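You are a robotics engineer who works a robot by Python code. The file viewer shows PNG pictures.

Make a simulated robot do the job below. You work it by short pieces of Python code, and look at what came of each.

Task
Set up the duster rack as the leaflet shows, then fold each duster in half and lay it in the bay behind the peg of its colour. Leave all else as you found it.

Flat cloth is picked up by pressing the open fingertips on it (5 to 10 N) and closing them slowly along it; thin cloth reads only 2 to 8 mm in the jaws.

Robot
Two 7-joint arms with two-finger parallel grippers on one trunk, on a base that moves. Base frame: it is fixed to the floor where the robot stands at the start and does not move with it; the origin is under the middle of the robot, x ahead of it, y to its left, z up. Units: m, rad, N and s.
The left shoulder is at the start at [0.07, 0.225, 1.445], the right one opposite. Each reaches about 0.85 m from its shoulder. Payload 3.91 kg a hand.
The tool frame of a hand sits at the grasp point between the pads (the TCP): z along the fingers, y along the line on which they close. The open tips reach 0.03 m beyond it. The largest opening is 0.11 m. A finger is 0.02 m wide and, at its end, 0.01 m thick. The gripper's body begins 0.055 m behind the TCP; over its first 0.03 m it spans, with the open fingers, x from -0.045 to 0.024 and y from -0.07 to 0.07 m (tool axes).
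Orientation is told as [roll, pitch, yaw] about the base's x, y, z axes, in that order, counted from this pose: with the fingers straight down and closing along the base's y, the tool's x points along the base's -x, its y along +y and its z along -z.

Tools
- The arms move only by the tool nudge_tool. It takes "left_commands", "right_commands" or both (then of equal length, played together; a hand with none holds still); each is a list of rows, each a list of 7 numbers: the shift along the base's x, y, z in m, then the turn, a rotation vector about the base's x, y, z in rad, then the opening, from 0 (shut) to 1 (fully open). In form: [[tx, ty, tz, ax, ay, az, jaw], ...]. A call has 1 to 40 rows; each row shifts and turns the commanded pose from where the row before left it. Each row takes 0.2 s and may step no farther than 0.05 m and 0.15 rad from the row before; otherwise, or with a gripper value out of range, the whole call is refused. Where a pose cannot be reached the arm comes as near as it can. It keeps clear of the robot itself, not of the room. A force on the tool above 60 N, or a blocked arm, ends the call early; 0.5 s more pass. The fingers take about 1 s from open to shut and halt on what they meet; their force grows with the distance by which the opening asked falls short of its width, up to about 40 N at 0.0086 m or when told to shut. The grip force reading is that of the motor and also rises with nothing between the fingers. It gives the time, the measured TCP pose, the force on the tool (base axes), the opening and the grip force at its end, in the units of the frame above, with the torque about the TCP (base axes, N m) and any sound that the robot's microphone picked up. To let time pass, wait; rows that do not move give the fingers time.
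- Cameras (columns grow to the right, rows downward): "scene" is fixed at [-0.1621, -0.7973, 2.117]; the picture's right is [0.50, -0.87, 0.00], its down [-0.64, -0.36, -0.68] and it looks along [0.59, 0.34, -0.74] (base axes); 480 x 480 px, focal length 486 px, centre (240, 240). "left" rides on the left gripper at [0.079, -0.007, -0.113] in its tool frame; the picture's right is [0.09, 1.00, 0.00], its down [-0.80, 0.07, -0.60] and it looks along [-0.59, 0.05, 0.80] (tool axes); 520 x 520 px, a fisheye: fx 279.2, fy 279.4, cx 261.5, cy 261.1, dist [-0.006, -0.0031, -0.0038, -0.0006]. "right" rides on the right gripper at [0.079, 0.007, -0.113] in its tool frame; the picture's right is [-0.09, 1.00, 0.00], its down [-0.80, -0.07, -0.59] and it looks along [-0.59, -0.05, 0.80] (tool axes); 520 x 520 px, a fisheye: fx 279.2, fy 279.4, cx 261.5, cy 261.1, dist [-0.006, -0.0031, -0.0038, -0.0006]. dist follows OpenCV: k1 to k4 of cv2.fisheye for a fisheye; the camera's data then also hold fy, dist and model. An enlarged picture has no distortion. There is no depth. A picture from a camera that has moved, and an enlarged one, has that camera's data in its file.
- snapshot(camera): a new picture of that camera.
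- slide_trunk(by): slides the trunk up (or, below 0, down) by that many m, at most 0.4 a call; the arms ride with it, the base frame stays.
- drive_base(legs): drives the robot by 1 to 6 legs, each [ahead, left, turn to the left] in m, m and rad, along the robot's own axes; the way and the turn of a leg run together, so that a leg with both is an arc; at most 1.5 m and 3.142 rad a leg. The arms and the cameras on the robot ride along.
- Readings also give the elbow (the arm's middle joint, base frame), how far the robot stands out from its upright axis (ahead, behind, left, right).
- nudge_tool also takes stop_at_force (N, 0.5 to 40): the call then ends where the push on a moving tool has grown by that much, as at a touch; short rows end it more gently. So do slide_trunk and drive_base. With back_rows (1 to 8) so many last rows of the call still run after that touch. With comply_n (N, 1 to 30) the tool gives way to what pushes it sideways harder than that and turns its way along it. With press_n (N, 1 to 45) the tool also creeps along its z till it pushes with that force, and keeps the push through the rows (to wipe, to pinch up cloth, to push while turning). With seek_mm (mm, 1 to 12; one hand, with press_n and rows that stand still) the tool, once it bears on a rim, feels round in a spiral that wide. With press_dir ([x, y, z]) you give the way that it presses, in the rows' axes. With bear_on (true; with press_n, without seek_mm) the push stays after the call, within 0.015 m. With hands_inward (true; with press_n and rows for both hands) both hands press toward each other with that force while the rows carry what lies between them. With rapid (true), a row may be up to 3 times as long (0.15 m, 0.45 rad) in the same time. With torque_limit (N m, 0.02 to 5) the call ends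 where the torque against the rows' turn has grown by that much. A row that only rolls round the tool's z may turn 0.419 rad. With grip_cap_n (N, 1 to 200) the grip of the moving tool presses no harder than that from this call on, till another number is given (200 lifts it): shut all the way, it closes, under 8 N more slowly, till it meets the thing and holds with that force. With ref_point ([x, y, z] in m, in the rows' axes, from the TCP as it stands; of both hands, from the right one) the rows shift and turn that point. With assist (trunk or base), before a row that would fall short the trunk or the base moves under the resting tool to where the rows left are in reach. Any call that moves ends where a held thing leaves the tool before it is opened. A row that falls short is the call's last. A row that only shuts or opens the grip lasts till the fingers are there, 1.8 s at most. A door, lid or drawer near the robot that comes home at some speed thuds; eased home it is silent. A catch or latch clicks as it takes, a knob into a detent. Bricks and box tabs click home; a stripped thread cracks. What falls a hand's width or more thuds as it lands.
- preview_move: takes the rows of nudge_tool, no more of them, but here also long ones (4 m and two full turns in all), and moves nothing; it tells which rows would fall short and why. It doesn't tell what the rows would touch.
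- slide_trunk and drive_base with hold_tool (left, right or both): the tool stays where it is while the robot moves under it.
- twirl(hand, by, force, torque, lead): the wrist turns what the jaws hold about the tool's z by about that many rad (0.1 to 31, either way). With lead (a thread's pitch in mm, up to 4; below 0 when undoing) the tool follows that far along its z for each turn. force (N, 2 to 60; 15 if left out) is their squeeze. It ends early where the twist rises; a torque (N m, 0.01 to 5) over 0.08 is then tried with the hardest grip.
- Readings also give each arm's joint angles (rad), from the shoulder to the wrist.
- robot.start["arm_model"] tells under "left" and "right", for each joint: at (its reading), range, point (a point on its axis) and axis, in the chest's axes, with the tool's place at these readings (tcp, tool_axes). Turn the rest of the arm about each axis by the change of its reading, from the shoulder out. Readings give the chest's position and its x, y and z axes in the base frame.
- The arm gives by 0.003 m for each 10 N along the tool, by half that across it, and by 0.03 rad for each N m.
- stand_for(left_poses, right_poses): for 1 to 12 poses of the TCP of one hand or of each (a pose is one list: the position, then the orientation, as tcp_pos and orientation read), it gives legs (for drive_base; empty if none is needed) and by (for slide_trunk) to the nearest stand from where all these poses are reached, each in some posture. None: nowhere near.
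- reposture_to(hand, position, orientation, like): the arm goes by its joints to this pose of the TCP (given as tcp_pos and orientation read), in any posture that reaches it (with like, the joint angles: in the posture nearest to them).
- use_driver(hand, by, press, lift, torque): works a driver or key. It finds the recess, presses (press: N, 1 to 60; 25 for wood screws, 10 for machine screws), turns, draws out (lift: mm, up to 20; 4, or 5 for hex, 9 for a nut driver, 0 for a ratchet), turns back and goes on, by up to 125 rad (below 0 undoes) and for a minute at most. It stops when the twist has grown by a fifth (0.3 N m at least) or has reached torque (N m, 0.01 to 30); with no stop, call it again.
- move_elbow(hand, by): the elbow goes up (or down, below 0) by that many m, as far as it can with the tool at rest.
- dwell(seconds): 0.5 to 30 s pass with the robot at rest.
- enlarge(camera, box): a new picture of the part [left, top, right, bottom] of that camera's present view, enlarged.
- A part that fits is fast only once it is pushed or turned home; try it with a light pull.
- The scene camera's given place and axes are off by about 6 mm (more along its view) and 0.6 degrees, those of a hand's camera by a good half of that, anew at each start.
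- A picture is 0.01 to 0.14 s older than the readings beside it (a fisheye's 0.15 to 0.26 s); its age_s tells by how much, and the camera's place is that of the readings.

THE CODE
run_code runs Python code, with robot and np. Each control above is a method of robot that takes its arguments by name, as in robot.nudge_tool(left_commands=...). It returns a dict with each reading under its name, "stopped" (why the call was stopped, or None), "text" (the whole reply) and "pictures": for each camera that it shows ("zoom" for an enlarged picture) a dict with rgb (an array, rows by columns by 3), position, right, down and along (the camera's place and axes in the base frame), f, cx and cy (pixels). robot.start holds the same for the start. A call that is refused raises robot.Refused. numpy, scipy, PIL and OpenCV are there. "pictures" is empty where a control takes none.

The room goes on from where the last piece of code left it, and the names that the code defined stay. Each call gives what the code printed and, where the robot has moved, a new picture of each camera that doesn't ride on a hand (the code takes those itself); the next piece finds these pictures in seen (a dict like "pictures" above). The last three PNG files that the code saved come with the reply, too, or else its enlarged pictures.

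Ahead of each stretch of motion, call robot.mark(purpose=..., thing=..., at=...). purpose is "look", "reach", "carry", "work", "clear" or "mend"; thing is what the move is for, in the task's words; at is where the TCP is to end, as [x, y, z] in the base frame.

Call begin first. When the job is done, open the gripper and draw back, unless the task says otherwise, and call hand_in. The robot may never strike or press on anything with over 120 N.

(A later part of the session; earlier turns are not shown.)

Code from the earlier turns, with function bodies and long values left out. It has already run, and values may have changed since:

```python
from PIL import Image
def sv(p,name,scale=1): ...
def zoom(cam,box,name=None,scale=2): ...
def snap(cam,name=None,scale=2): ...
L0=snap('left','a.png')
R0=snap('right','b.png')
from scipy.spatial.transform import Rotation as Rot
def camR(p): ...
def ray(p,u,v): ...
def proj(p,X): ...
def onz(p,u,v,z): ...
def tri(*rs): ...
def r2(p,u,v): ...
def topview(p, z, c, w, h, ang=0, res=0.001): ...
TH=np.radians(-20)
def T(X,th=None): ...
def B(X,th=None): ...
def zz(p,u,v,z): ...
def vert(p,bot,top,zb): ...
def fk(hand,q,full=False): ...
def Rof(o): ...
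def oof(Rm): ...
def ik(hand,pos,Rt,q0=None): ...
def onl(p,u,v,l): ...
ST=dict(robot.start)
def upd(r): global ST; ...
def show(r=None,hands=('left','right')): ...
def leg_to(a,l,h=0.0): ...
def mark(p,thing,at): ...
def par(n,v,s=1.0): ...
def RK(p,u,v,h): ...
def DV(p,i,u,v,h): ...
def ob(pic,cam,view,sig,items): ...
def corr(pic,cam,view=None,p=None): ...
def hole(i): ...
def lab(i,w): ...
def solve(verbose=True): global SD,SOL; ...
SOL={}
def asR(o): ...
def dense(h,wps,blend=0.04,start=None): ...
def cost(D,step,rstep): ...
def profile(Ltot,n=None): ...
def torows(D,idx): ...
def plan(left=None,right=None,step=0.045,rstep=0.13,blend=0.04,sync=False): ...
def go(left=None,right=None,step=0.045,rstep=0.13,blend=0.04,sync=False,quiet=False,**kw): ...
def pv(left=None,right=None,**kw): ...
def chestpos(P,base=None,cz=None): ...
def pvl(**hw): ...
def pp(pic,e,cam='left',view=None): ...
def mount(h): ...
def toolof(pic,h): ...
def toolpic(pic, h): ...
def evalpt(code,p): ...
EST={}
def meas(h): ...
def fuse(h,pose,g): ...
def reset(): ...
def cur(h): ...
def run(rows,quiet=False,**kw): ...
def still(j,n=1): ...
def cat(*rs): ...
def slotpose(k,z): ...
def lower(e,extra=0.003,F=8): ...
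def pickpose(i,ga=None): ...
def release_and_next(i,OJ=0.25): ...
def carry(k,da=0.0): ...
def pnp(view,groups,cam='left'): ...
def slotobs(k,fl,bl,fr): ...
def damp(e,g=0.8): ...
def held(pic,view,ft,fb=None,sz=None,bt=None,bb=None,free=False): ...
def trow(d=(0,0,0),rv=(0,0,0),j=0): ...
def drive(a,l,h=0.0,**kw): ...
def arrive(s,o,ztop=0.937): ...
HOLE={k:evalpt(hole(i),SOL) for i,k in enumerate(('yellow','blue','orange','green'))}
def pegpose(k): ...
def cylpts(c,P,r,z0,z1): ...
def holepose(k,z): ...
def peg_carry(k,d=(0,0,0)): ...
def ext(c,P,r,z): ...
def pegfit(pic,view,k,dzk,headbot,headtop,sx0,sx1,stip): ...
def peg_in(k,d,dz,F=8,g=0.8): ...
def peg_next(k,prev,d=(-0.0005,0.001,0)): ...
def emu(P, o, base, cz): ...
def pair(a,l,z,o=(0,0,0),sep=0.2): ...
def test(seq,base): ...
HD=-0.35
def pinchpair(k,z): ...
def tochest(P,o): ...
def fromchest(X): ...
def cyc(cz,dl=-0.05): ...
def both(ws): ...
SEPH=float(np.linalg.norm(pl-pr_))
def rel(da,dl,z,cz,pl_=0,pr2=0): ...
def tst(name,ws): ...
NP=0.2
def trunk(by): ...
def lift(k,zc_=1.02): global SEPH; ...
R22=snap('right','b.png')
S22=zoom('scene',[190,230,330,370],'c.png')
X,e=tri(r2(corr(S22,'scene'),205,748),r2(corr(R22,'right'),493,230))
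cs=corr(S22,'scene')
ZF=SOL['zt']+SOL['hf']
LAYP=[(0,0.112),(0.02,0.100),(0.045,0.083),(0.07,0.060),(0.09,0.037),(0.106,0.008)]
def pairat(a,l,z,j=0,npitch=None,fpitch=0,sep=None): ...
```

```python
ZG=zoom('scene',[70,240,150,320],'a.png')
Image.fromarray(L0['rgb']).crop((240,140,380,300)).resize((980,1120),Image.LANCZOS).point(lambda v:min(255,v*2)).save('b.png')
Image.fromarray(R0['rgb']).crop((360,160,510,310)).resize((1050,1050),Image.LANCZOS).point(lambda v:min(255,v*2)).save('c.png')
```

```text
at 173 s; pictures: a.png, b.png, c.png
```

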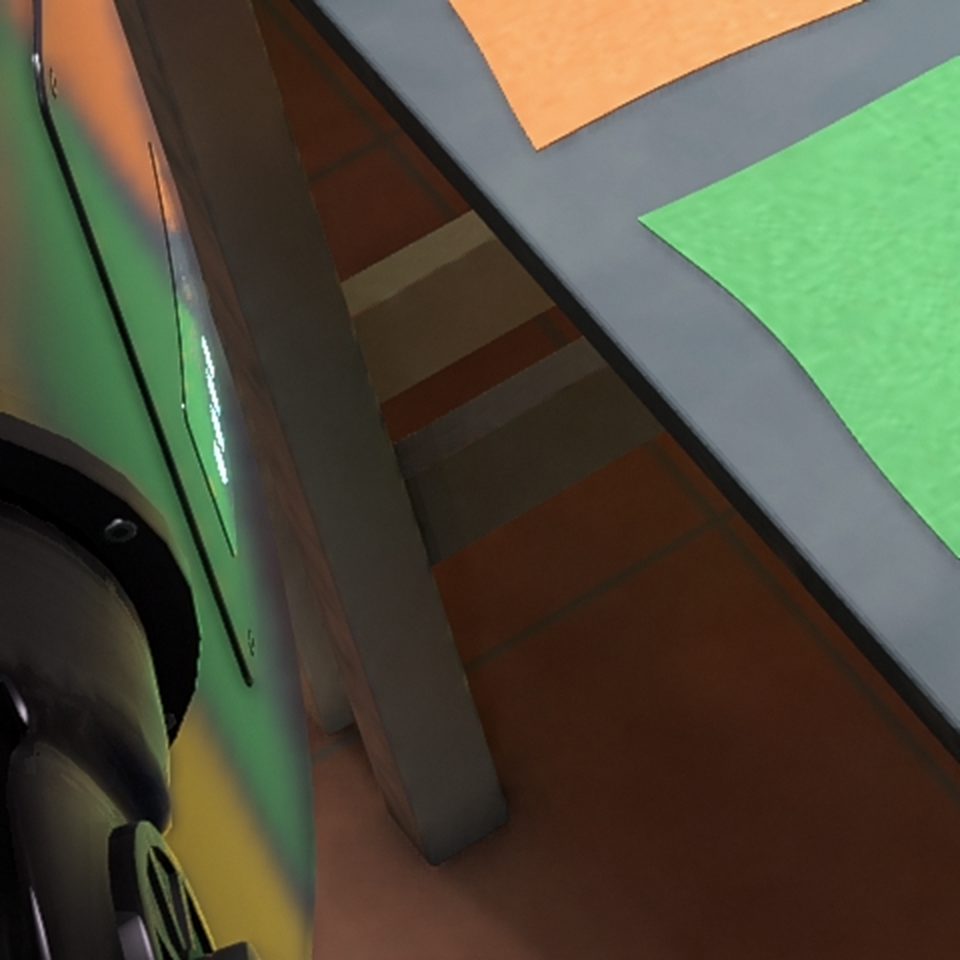

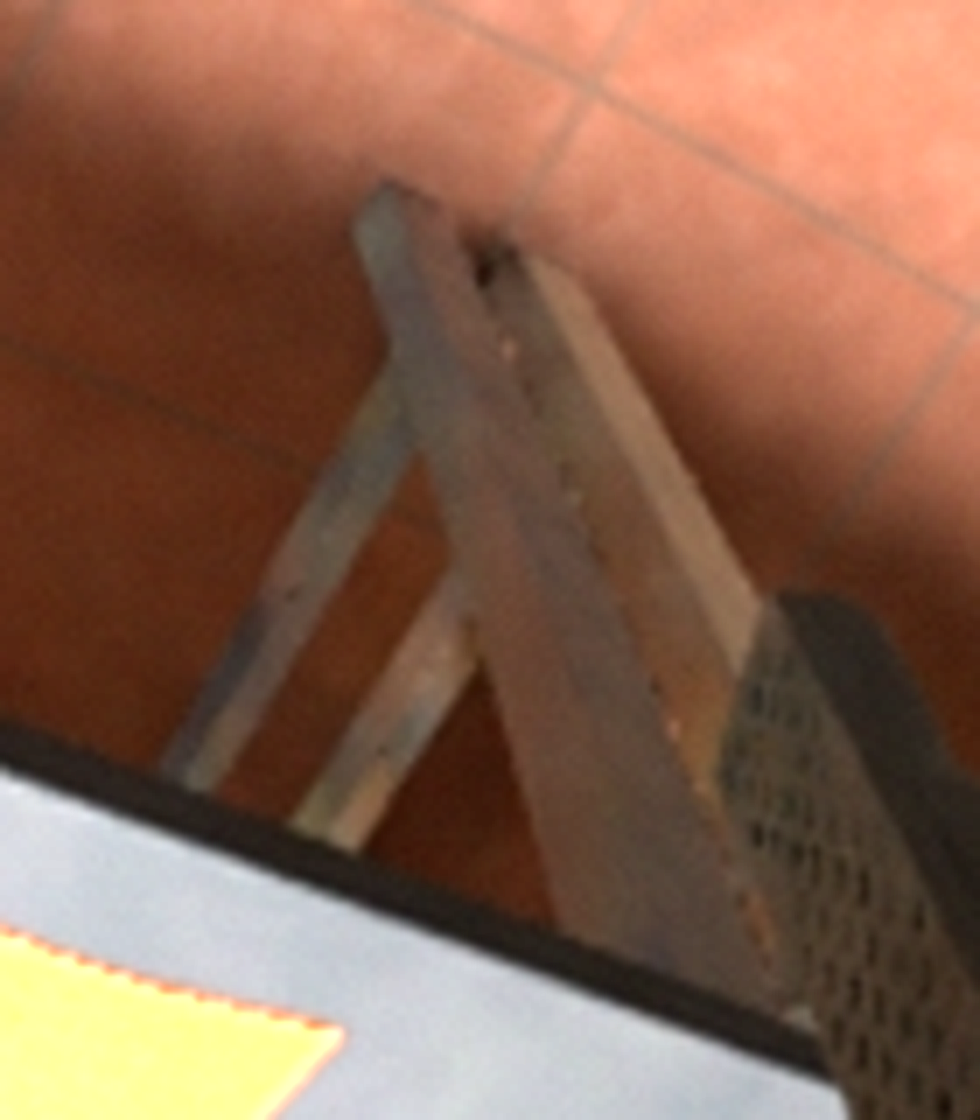

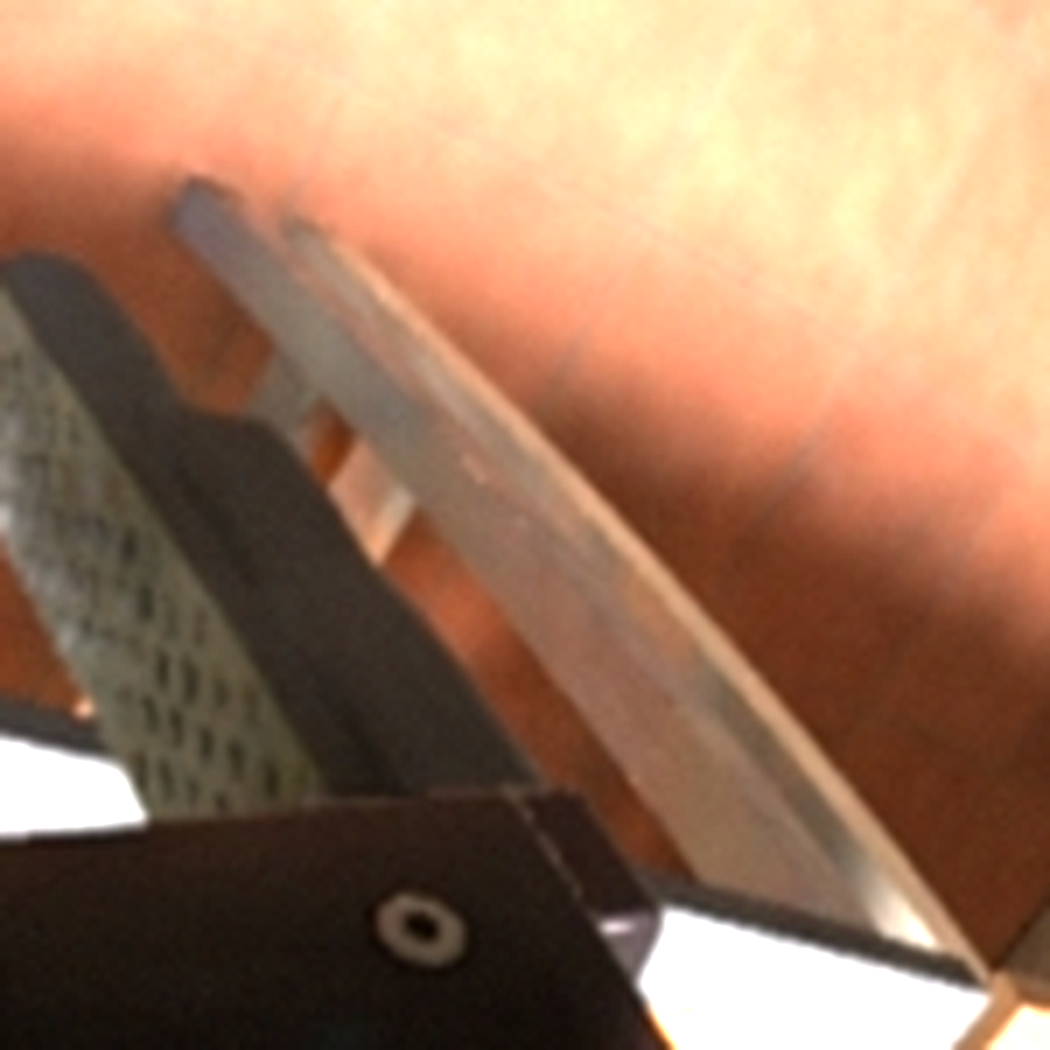

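```python
c=corr(ZG,'scene'); print([T(onz(c,u/2,v/2,0)).round(3) for u,v in ((435,866),(508,820),(390,812))], T(onz(corr(L0,'left','L0'),240+385/7,140+182/7,0)))
for h,ba,dl0,cz,npi in ((-0.35,0.505,-0.11,1.37,0.2),(-0.35,0.505,-0.11,1.37,0.3),(-0.25,0.51,-0.10,1.37,0.2),(-0.2,0.51,-0.09,1.37,0.2),(-0.25,0.51,-0.10,1.35,0.25)):
    ws=[pairat(1.026,dl0+x,ZF+0.03+hh,npitch=npi) for x,hh in LAYP]+[pairat(1.026,dl0+0.106,0.915,npitch=npi)]
    t=pvl(left=[emu(w[0][0],w[0][1],(ba,0,h),cz) for w in ws],right=[emu(w[1][0],w[1][1],(ba,0,h),cz) for w in ws]); print(h,ba,dl0,cz,npi,[x[:150] for x in t.split('\n')])
```

```text
[array([0.543, 0.72 , 0.   ]), array([0.579, 0.72 , 0.   ]), array([0.542, 0.757, 0.   ])] [0.5464 0.7189 0.    ]
-0.35 0.505 -0.11 1.37 0.2 ["right hand would fall short: row 7 (row 7: the arm would meet the robot's body; short by 0.008 m and 0.0 rad; another posture of the arm reaches the l"]
-0.35 0.505 -0.11 1.37 0.3 ['every row is in reach']
-0.25 0.51 -0.1 1.37 0.2 ['every row is in reach']
-0.2 0.51 -0.09 1.37 0.2 ['every row is in reach']
-0.25 0.51 -0.1 1.35 0.25 ['every row is in reach']
at 173 s; pictures: scene
```

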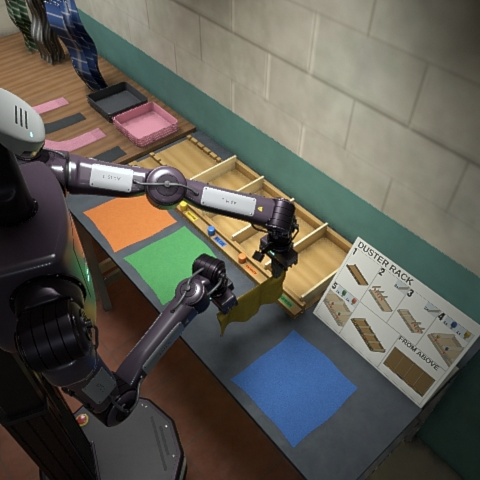

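```python
BAY={k:HOLE[k][1] for k in HOLE}
b=T([*ST['robot x, y, heading'][:2],0]); SEPH-=0.004
mark('carry','yellow duster',[1.126,BAY['yellow']+0.04,0.84])
go(**both([pairat(b[0]+0.522,b[1]-0.113,1.024)]),step=0.02,sync=True)
drive(0.504,BAY['yellow']-0.052+0.113,ST['robot x, y, heading'][2]-TH)
L23=snap('left','a.png'); R23=snap('right','b.png'); S23=zoom('scene',[150,110,290,250],'c.png')
```

```text
left meas-cmd mm [-0.7  2.9  1. ] mrad [-1. -1.  6.]
right meas-cmd mm [ 0.1 -0.3 -1. ] mrad [-2.  3.  5.]
t 175.2 stopped: None
left T [ 0.7968 -0.1601  1.025 ] rpy [-0.001  -0.001   0.0061] F [-0.7  0.4  0.4] M [-0.03  0.01  0.  ] gap 0.0021 39.6 q [ 1.47  0.07 -1.96  0.7  -1.23  0.23  2.61]
right T [ 0.5996 -0.1634  1.023 ] rpy [-0.002  -0.197   0.0051] F [0.8 0.2 0.6] M [ 0.    0.   -0.01] gap 0.0025 24.5 q [ 0.13 -0.03 -0.67  1.76 -0.09 -1.7   0.42]
base [ 0.1785 -0.0501] -0.3419 chest z 1.4152
  > left joints allow a turn about the tool's z of: [5.934, -0.698]
  > right joints allow a turn about the tool's z of: [3.665, -0.175]
t 178.8 stopped: None
left T [1.122  0.2879 1.0242] rpy [ 0.003  -0.001  -0.0069] F [ 0.3 -0.4 -0.3] M [-0.05  0.01 -0.04] gap 0.0021 39.8 q [ 1.47  0.07 -1.96  0.7  -1.23  0.23  2.61]
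right T [0.9239 0.2891 1.0247] rpy [-0.001  -0.197  -0.0099] F [0.4 0.7 0.6] M [-0.01  0.03  0.  ] gap 0.0025 24.5 q [ 0.13 -0.03 -0.67  1.76 -0.09 -1.7   0.42]
base [0.508  0.4069] -0.3509 chest z 1.415
at 180 s; pictures: scene, a.png, b.png, c.png
```

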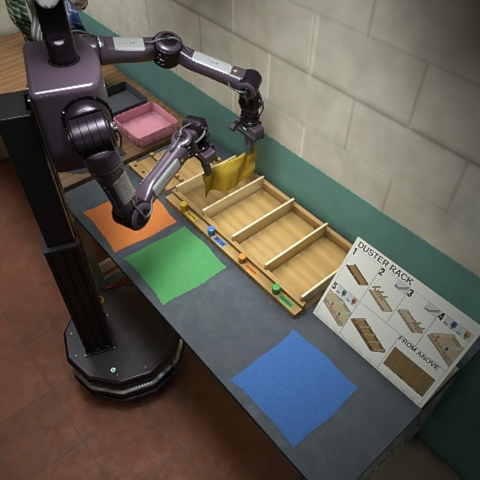

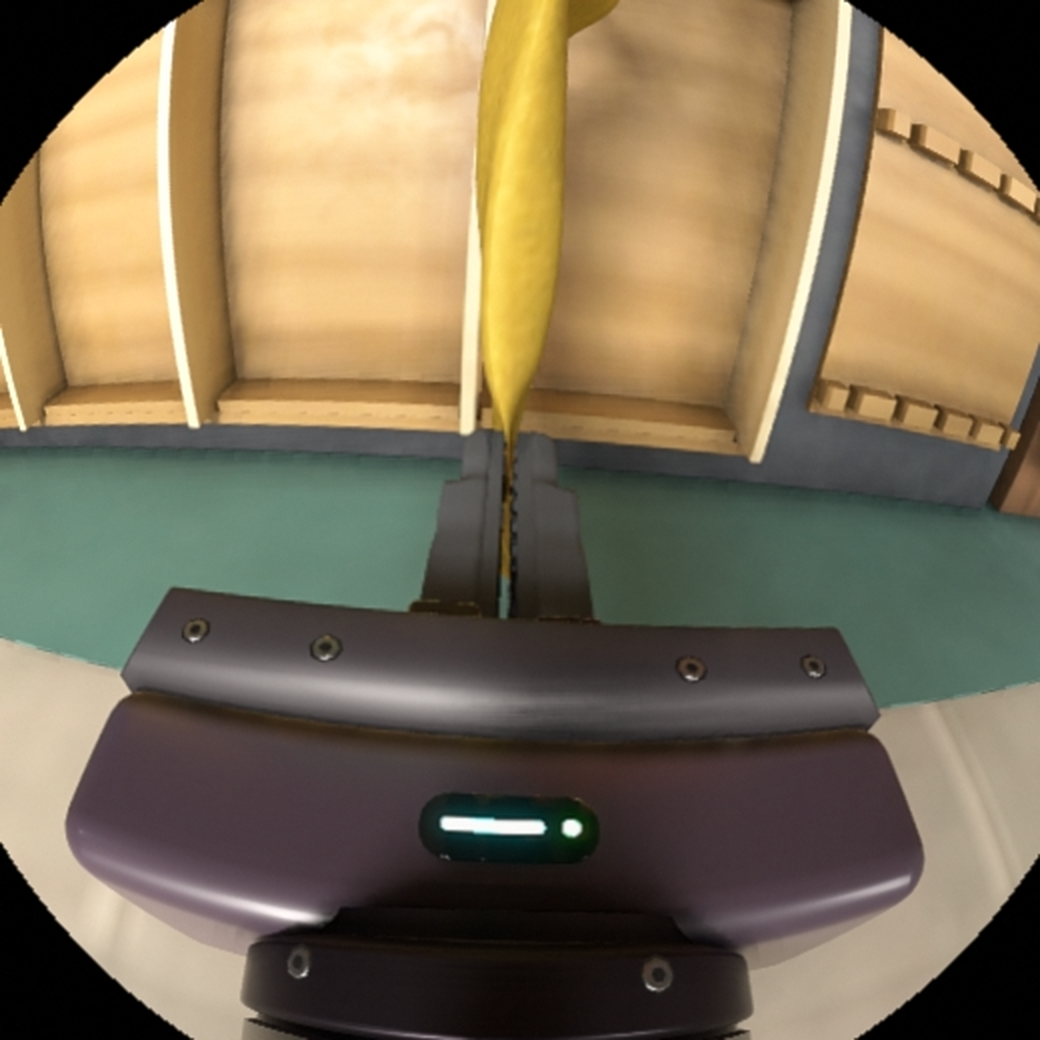

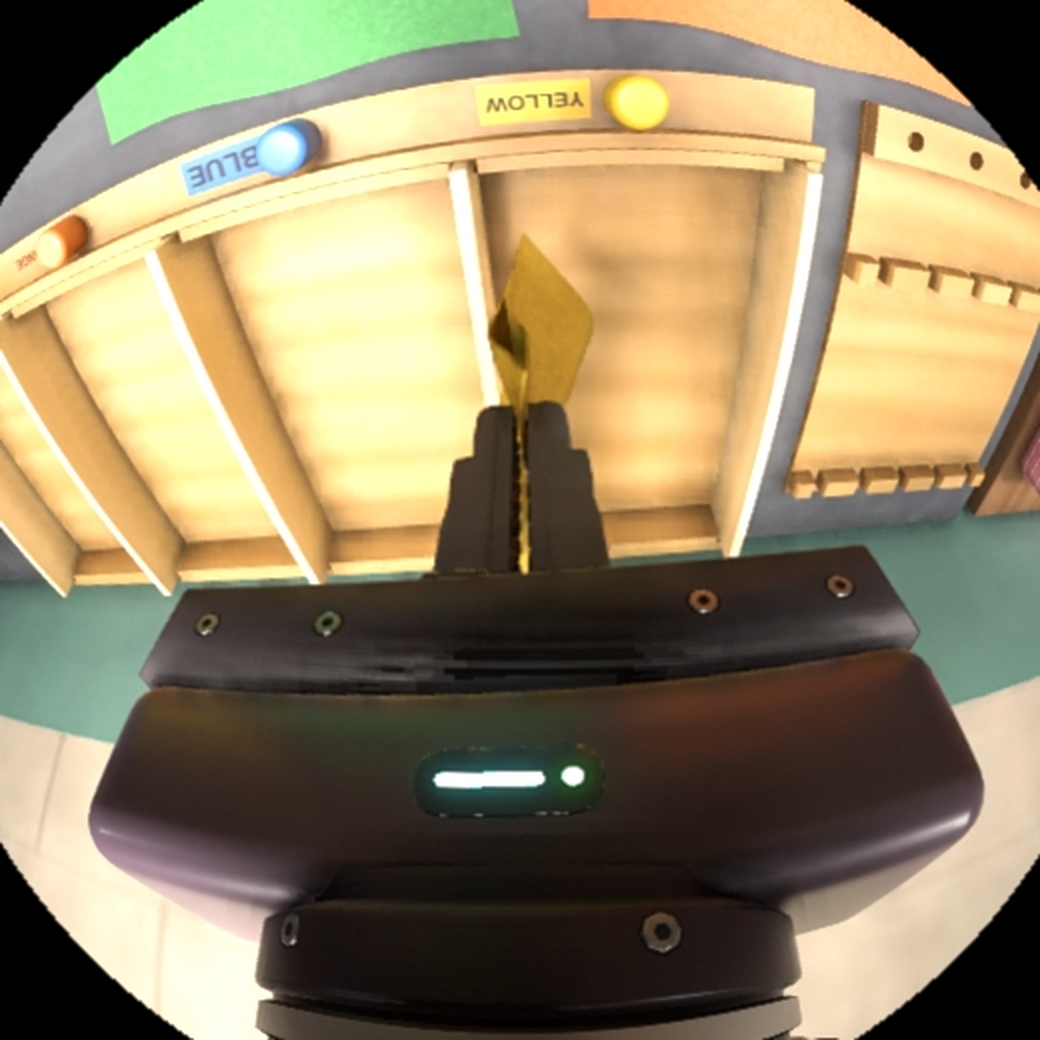

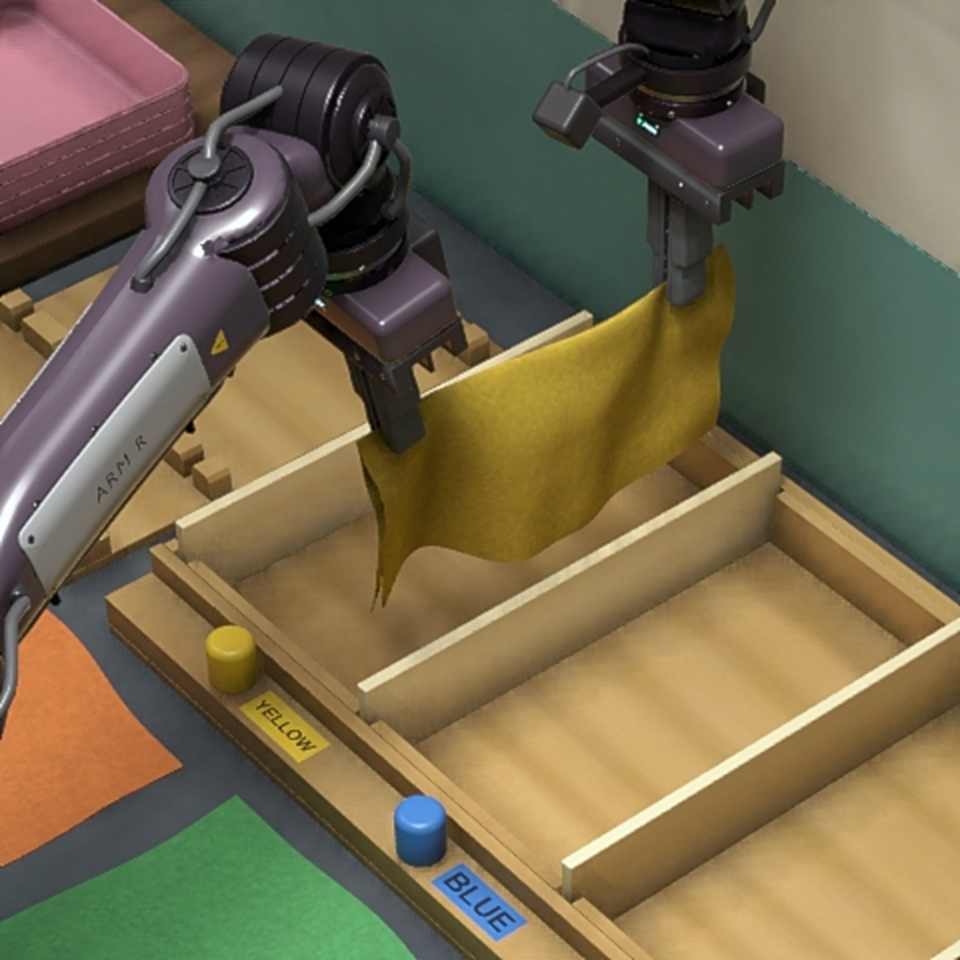

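```python
lb=BAY['yellow']; AC=1.027
go(**both([pairat(AC,lb-0.055,1.015),pairat(AC,lb-0.055,0.998)]),step=0.015,blend=0.008,sync=True,quiet=True)
trunk(-0.04)
def layrows(lb,upto=None,x0=-0.065):
    ws=[pairat(AC,lb+x0+x,ZF+0.03+h) for x,h in LAYP[:upto]]
    return plan(**both(ws),step=0.012,blend=0.008,sync=True)
rows=layrows(lb); t=robot.preview_move(**rows)['text']; print(len(rows['left_commands']),t); assert 'every row' in t
run(layrows(lb,4))
L24=snap('left','a.png'); R24=snap('right','b.png'); S24=zoom('scene',[150,110,290,250],'c.png')
```

```text
t 182.4 stopped: None
left T [1.1241 0.3003 0.9587] rpy [-0.003  -0.002   0.0021] F [ 0.8 -0.8  1.1] M [ 0.   -0.03 -0.01] gap 0.0021 40.1 q [ 1.42  0.08 -1.98  0.67 -1.18  0.22  2.59]
right T [0.9269 0.3002 0.9584] rpy [-0.002  -0.198   0.0031] F [-0.4 -1.   0. ] M [ 0.01 -0.01  0.  ] gap 0.0025 24.0 q [ 0.14 -0.03 -0.7   1.69 -0.06 -1.62  0.41]
base [0.508 0.407] -0.3509 chest z 1.3741
16 every row is in reach
left meas-cmd mm [-0.1 -1.2  0.8] mrad [-3. -0.  2.]
right meas-cmd mm [-1.2  1.6 -1.5] mrad [-2. -2.  1.]
t 185.9 stopped: None
left T [1.1239 0.3567 0.8917] rpy [-0.003   0.      0.0021] F [0.1 0.  0.6] M [-0.01 -0.01  0.01] gap 0.0021 39.9 q [ 1.31  0.19 -1.97  0.7  -1.07  0.16  2.53]
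right T [0.9248 0.3595 0.8894] rpy [-0.002  -0.202   0.0011] F [-0.3  0.4  0.7] M [0.01 0.   0.06] gap 0.0025 24.4 q [ 0.19 -0.06 -0.88  1.44  0.02 -1.43  0.52]
base [0.508 0.407] -0.3509 chest z 1.3742
  > left joints allow a turn about the tool's z of: [5.934, -3.142]
  > right joints allow a turn about the tool's z of: [0.873, -5.934]
at 186 s; pictures: scene, a.png, b.png, c.png
```

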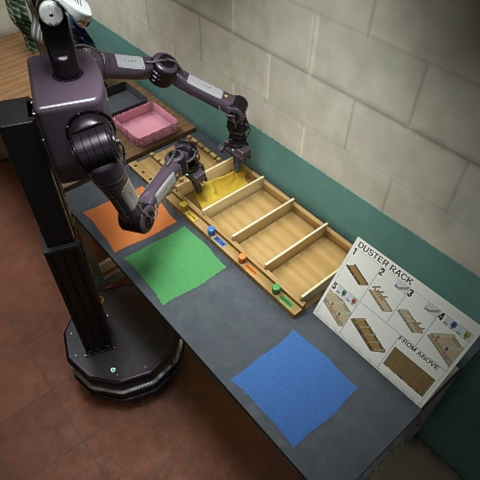

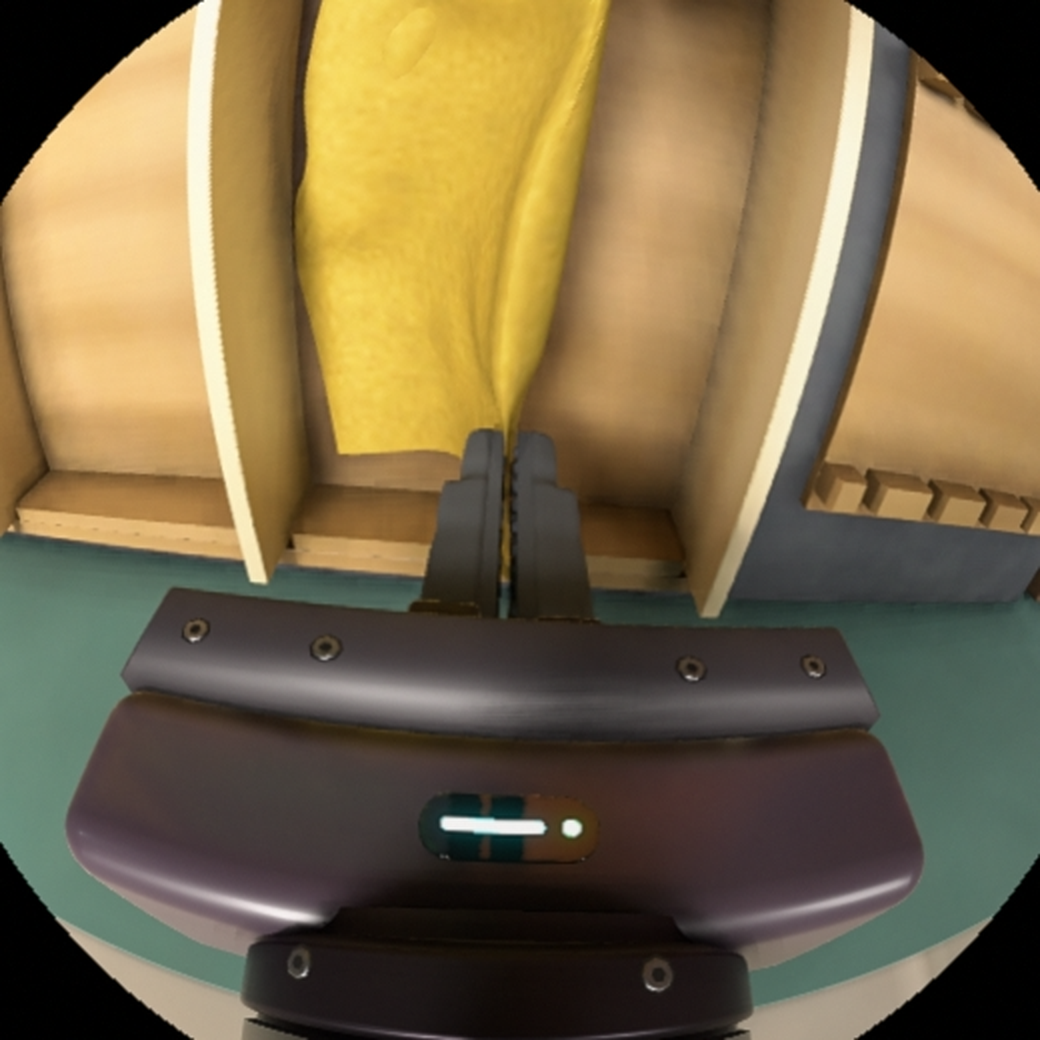

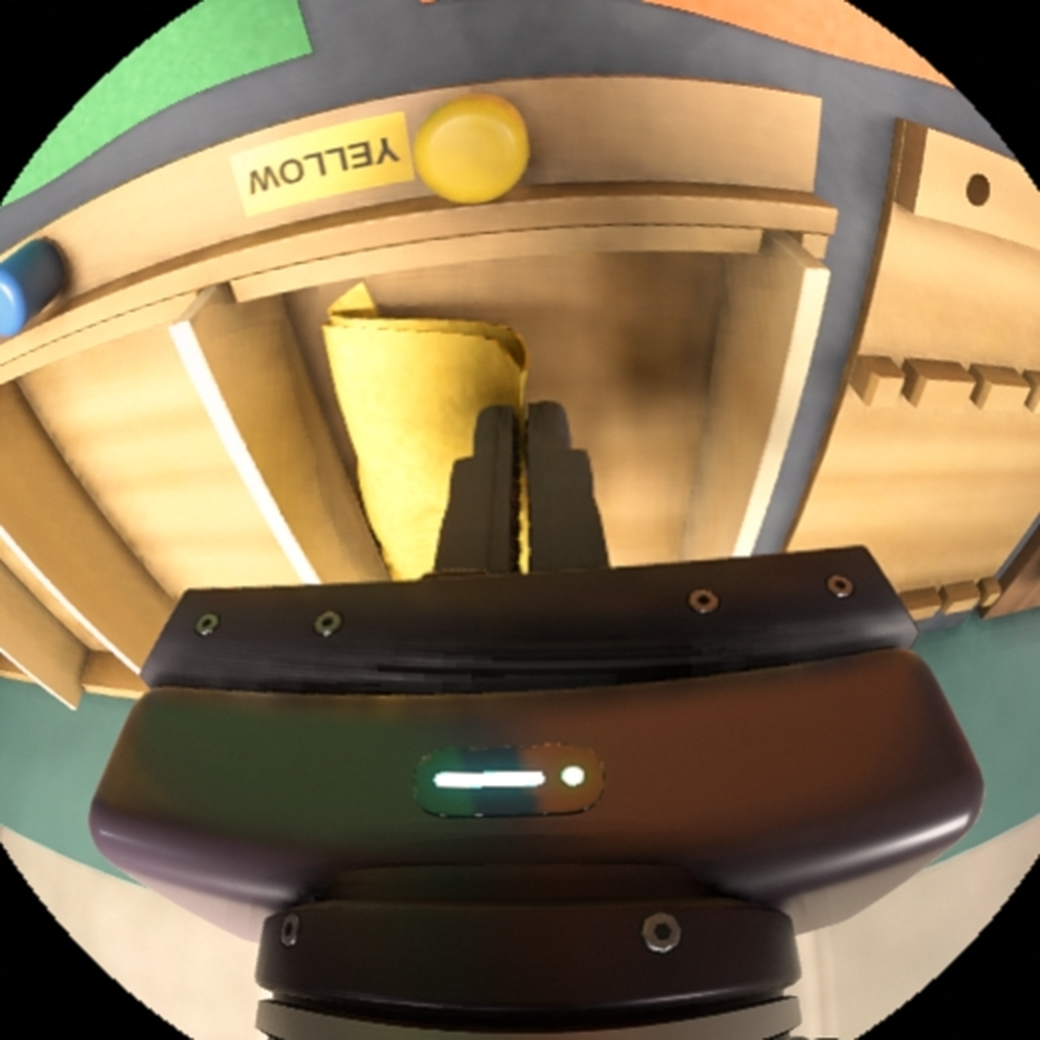

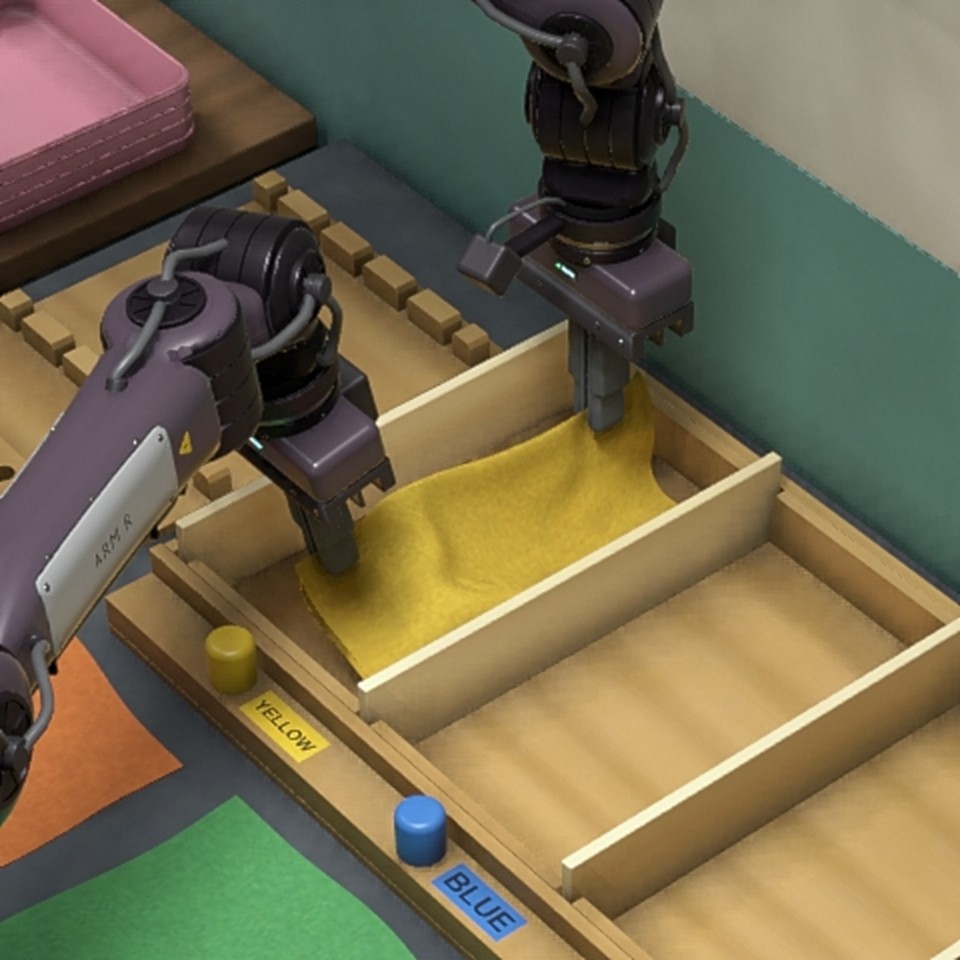

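```python
RZ=zoom('right',[150,120,290,260],'a.png'); LZ=zoom('left',[130,0,330,200],'b.png'); SZ=zoom('scene',[185,165,245,225],'c.png')
```

```text
at 186 s; pictures: a.png, b.png, c.png
```

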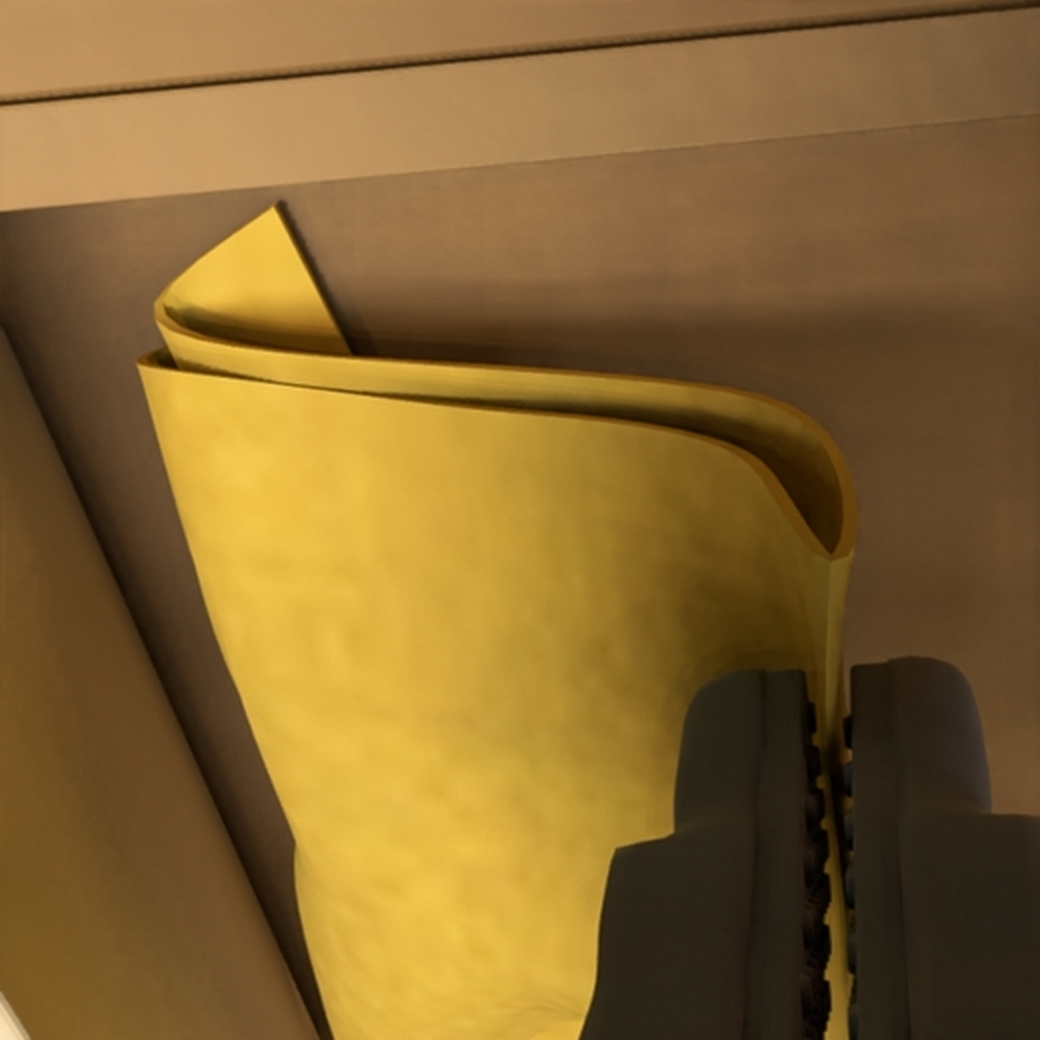

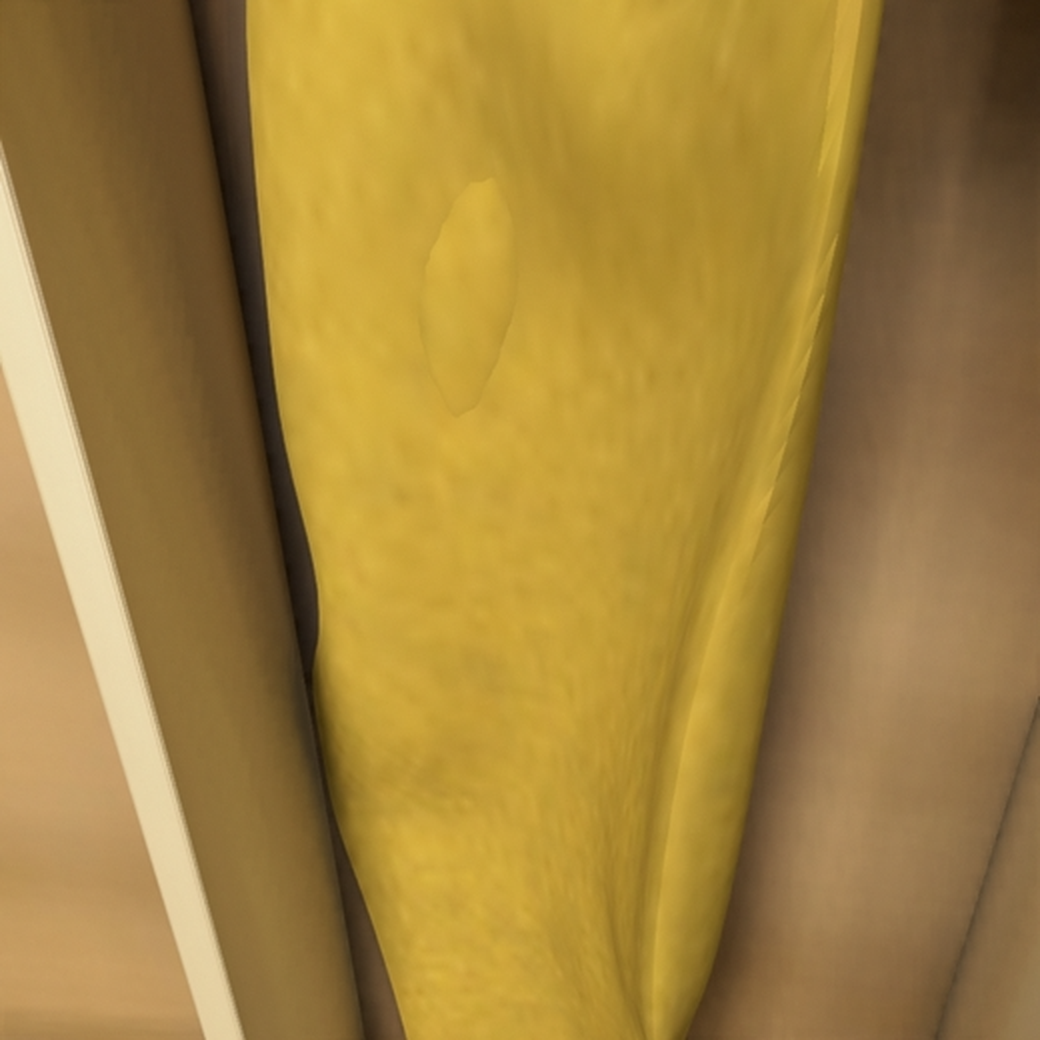

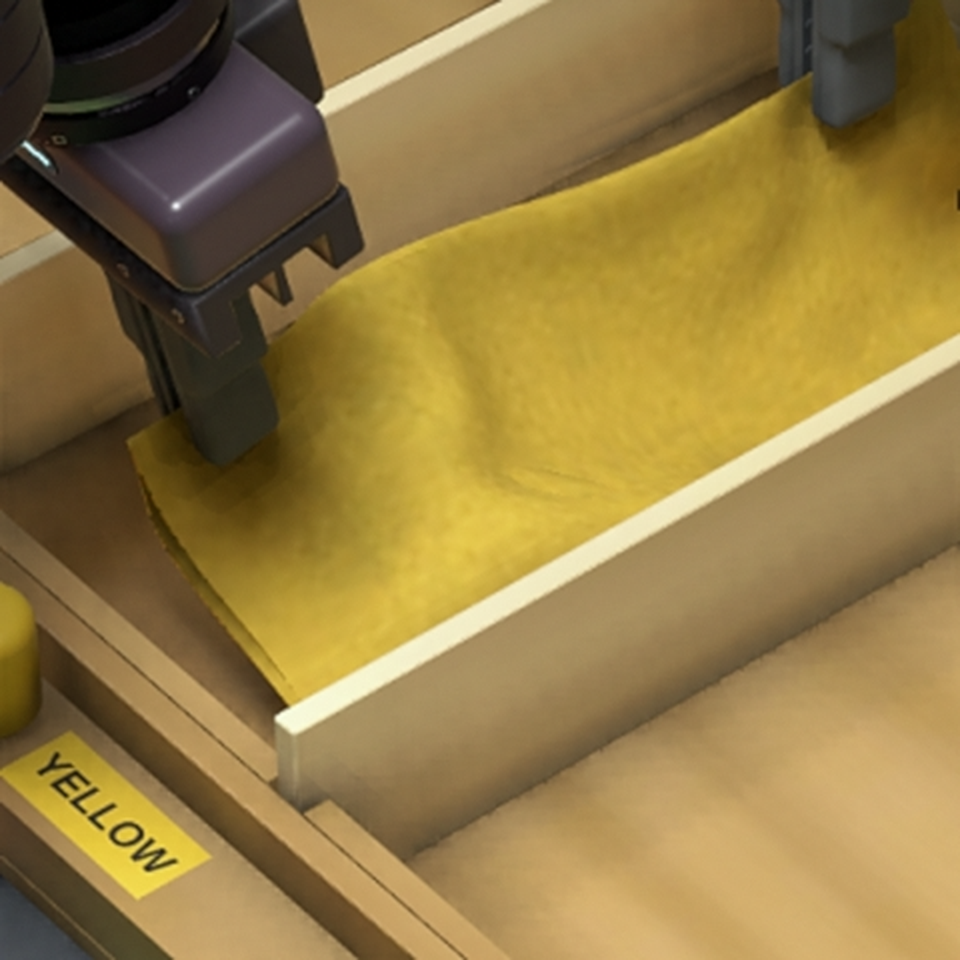

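```python
c=corr(RZ,'right'); o=np.array([1.03,lb,0])
print('tucked corner',T(onz(c,277/2,205/2,ZF+0.002))-o,'edge further',T(onz(c,352/2,354/2,ZF+0.002))-o,'curl',T(onz(c,140/2,362/2,ZF+0.008))-o,T(onz(c,155/2,310/2,ZF+0.005))-o)
c=corr(LZ,'left')
for uv in ((248,0),(265,280),(318,600),(315,700),(405,1030),(470,300)): print(uv,T(onz(c,uv[0]/2,uv[1]/2,ZF+0.005))-o)
print('far corner',T(onz(corr(L24,'left'),339/2,452/2,ZF+0.003))-o)
```

```text
tucked corner [-0.1308 -0.047   0.8029] edge further [-0.1148 -0.044   0.8029] curl [-0.1188 -0.0642  0.8089] [-0.1227 -0.0619  0.8059]
(248, 0) [-0.0645 -0.0734  0.8059]
(265, 280) [-0.0362 -0.0774  0.8059]
(318, 600) [ 0.0075 -0.0768  0.8059]
(315, 700) [ 0.0252 -0.0808  0.8059]
(405, 1030) [ 0.1022 -0.0708  0.8059]
(470, 300) [-0.037  -0.0419  0.8059]
far corner [ 0.1283 -0.0688  0.8039]
at 186 s; pictures: none, as the robot has not moved
```

```python
LAY2=[(-0.052,0.117,0),(-0.028,0.104,0),(-0.003,0.086,0.3),(0.02,0.062,0.7),(0.036,0.037,1),(0.045,0.012,1)]
def lay2(lb,np0,np1,rng=slice(None)): return [pairat(AC,lb+x,ZF+0.03+h,npitch=np0+(np1-np0)*s) for x,h,s in LAY2[rng]]
for np0 in (0.0,0.05,0.1):
    ws=[pairat(AC,lb-0.03,ZF+0.03+0.12,npitch=0.12),pairat(AC,lb-0.072,ZF+0.03+0.132,npitch=np0)]
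    rows=cat(plan(**both(ws),step=0.018,blend=0.02,sync=True)); t=robot.preview_move(**rows)['text']
    W=ws+lay2(lb,np0,0.2); t2=pvl(left=[w[0][:2] for w in W],right=[w[1][:2] for w in W]); print(np0,t[:120],'|',t2[:150])
    if 'every' in t and 'every' in t2: break
mark('mend','yellow duster',[1.126,lb+0.045,0.843])
run(rows)
L25=snap('left','a.png'); R25=snap('right','b.png'); S25=zoom('scene',[170,130,280,240],'c.png')
```

```text
0.0 every row is in reach | every row is in reach
left meas-cmd mm [-0.3  0.2  0.1] mrad [-3. -0.  2.]
right meas-cmd mm [-0.1  0.3 -1.8] mrad [ 1. -1. -2.]
t 191.0 stopped: None
left T [1.1237 0.2811 0.963 ] rpy [-0.003   0.      0.0021] F [-0.2  0.  -0.2] M [ 0.02 -0.    0.03] gap 0.0021 40.1 q [ 1.41 -0.   -1.96  0.56 -1.22  0.23  2.56]
right T [0.9299 0.2812 0.9611] rpy [ 0.001  -0.001  -0.0019] F [-0.5  0.5 -0.6] M [-0.02 -0.03 -0.01] gap 0.0025 24.3 q [ 1.31  0.12 -1.72  1.38 -1.34 -0.22  2.48]
base [0.508 0.407] -0.3509 chest z 1.3736
  > left joints allow a turn about the tool's z of: [5.934, -0.698]
  > right joints allow a turn about the tool's z of: [0.524, -5.934]
at 192 s; pictures: scene, a.png, b.png, c.png
```

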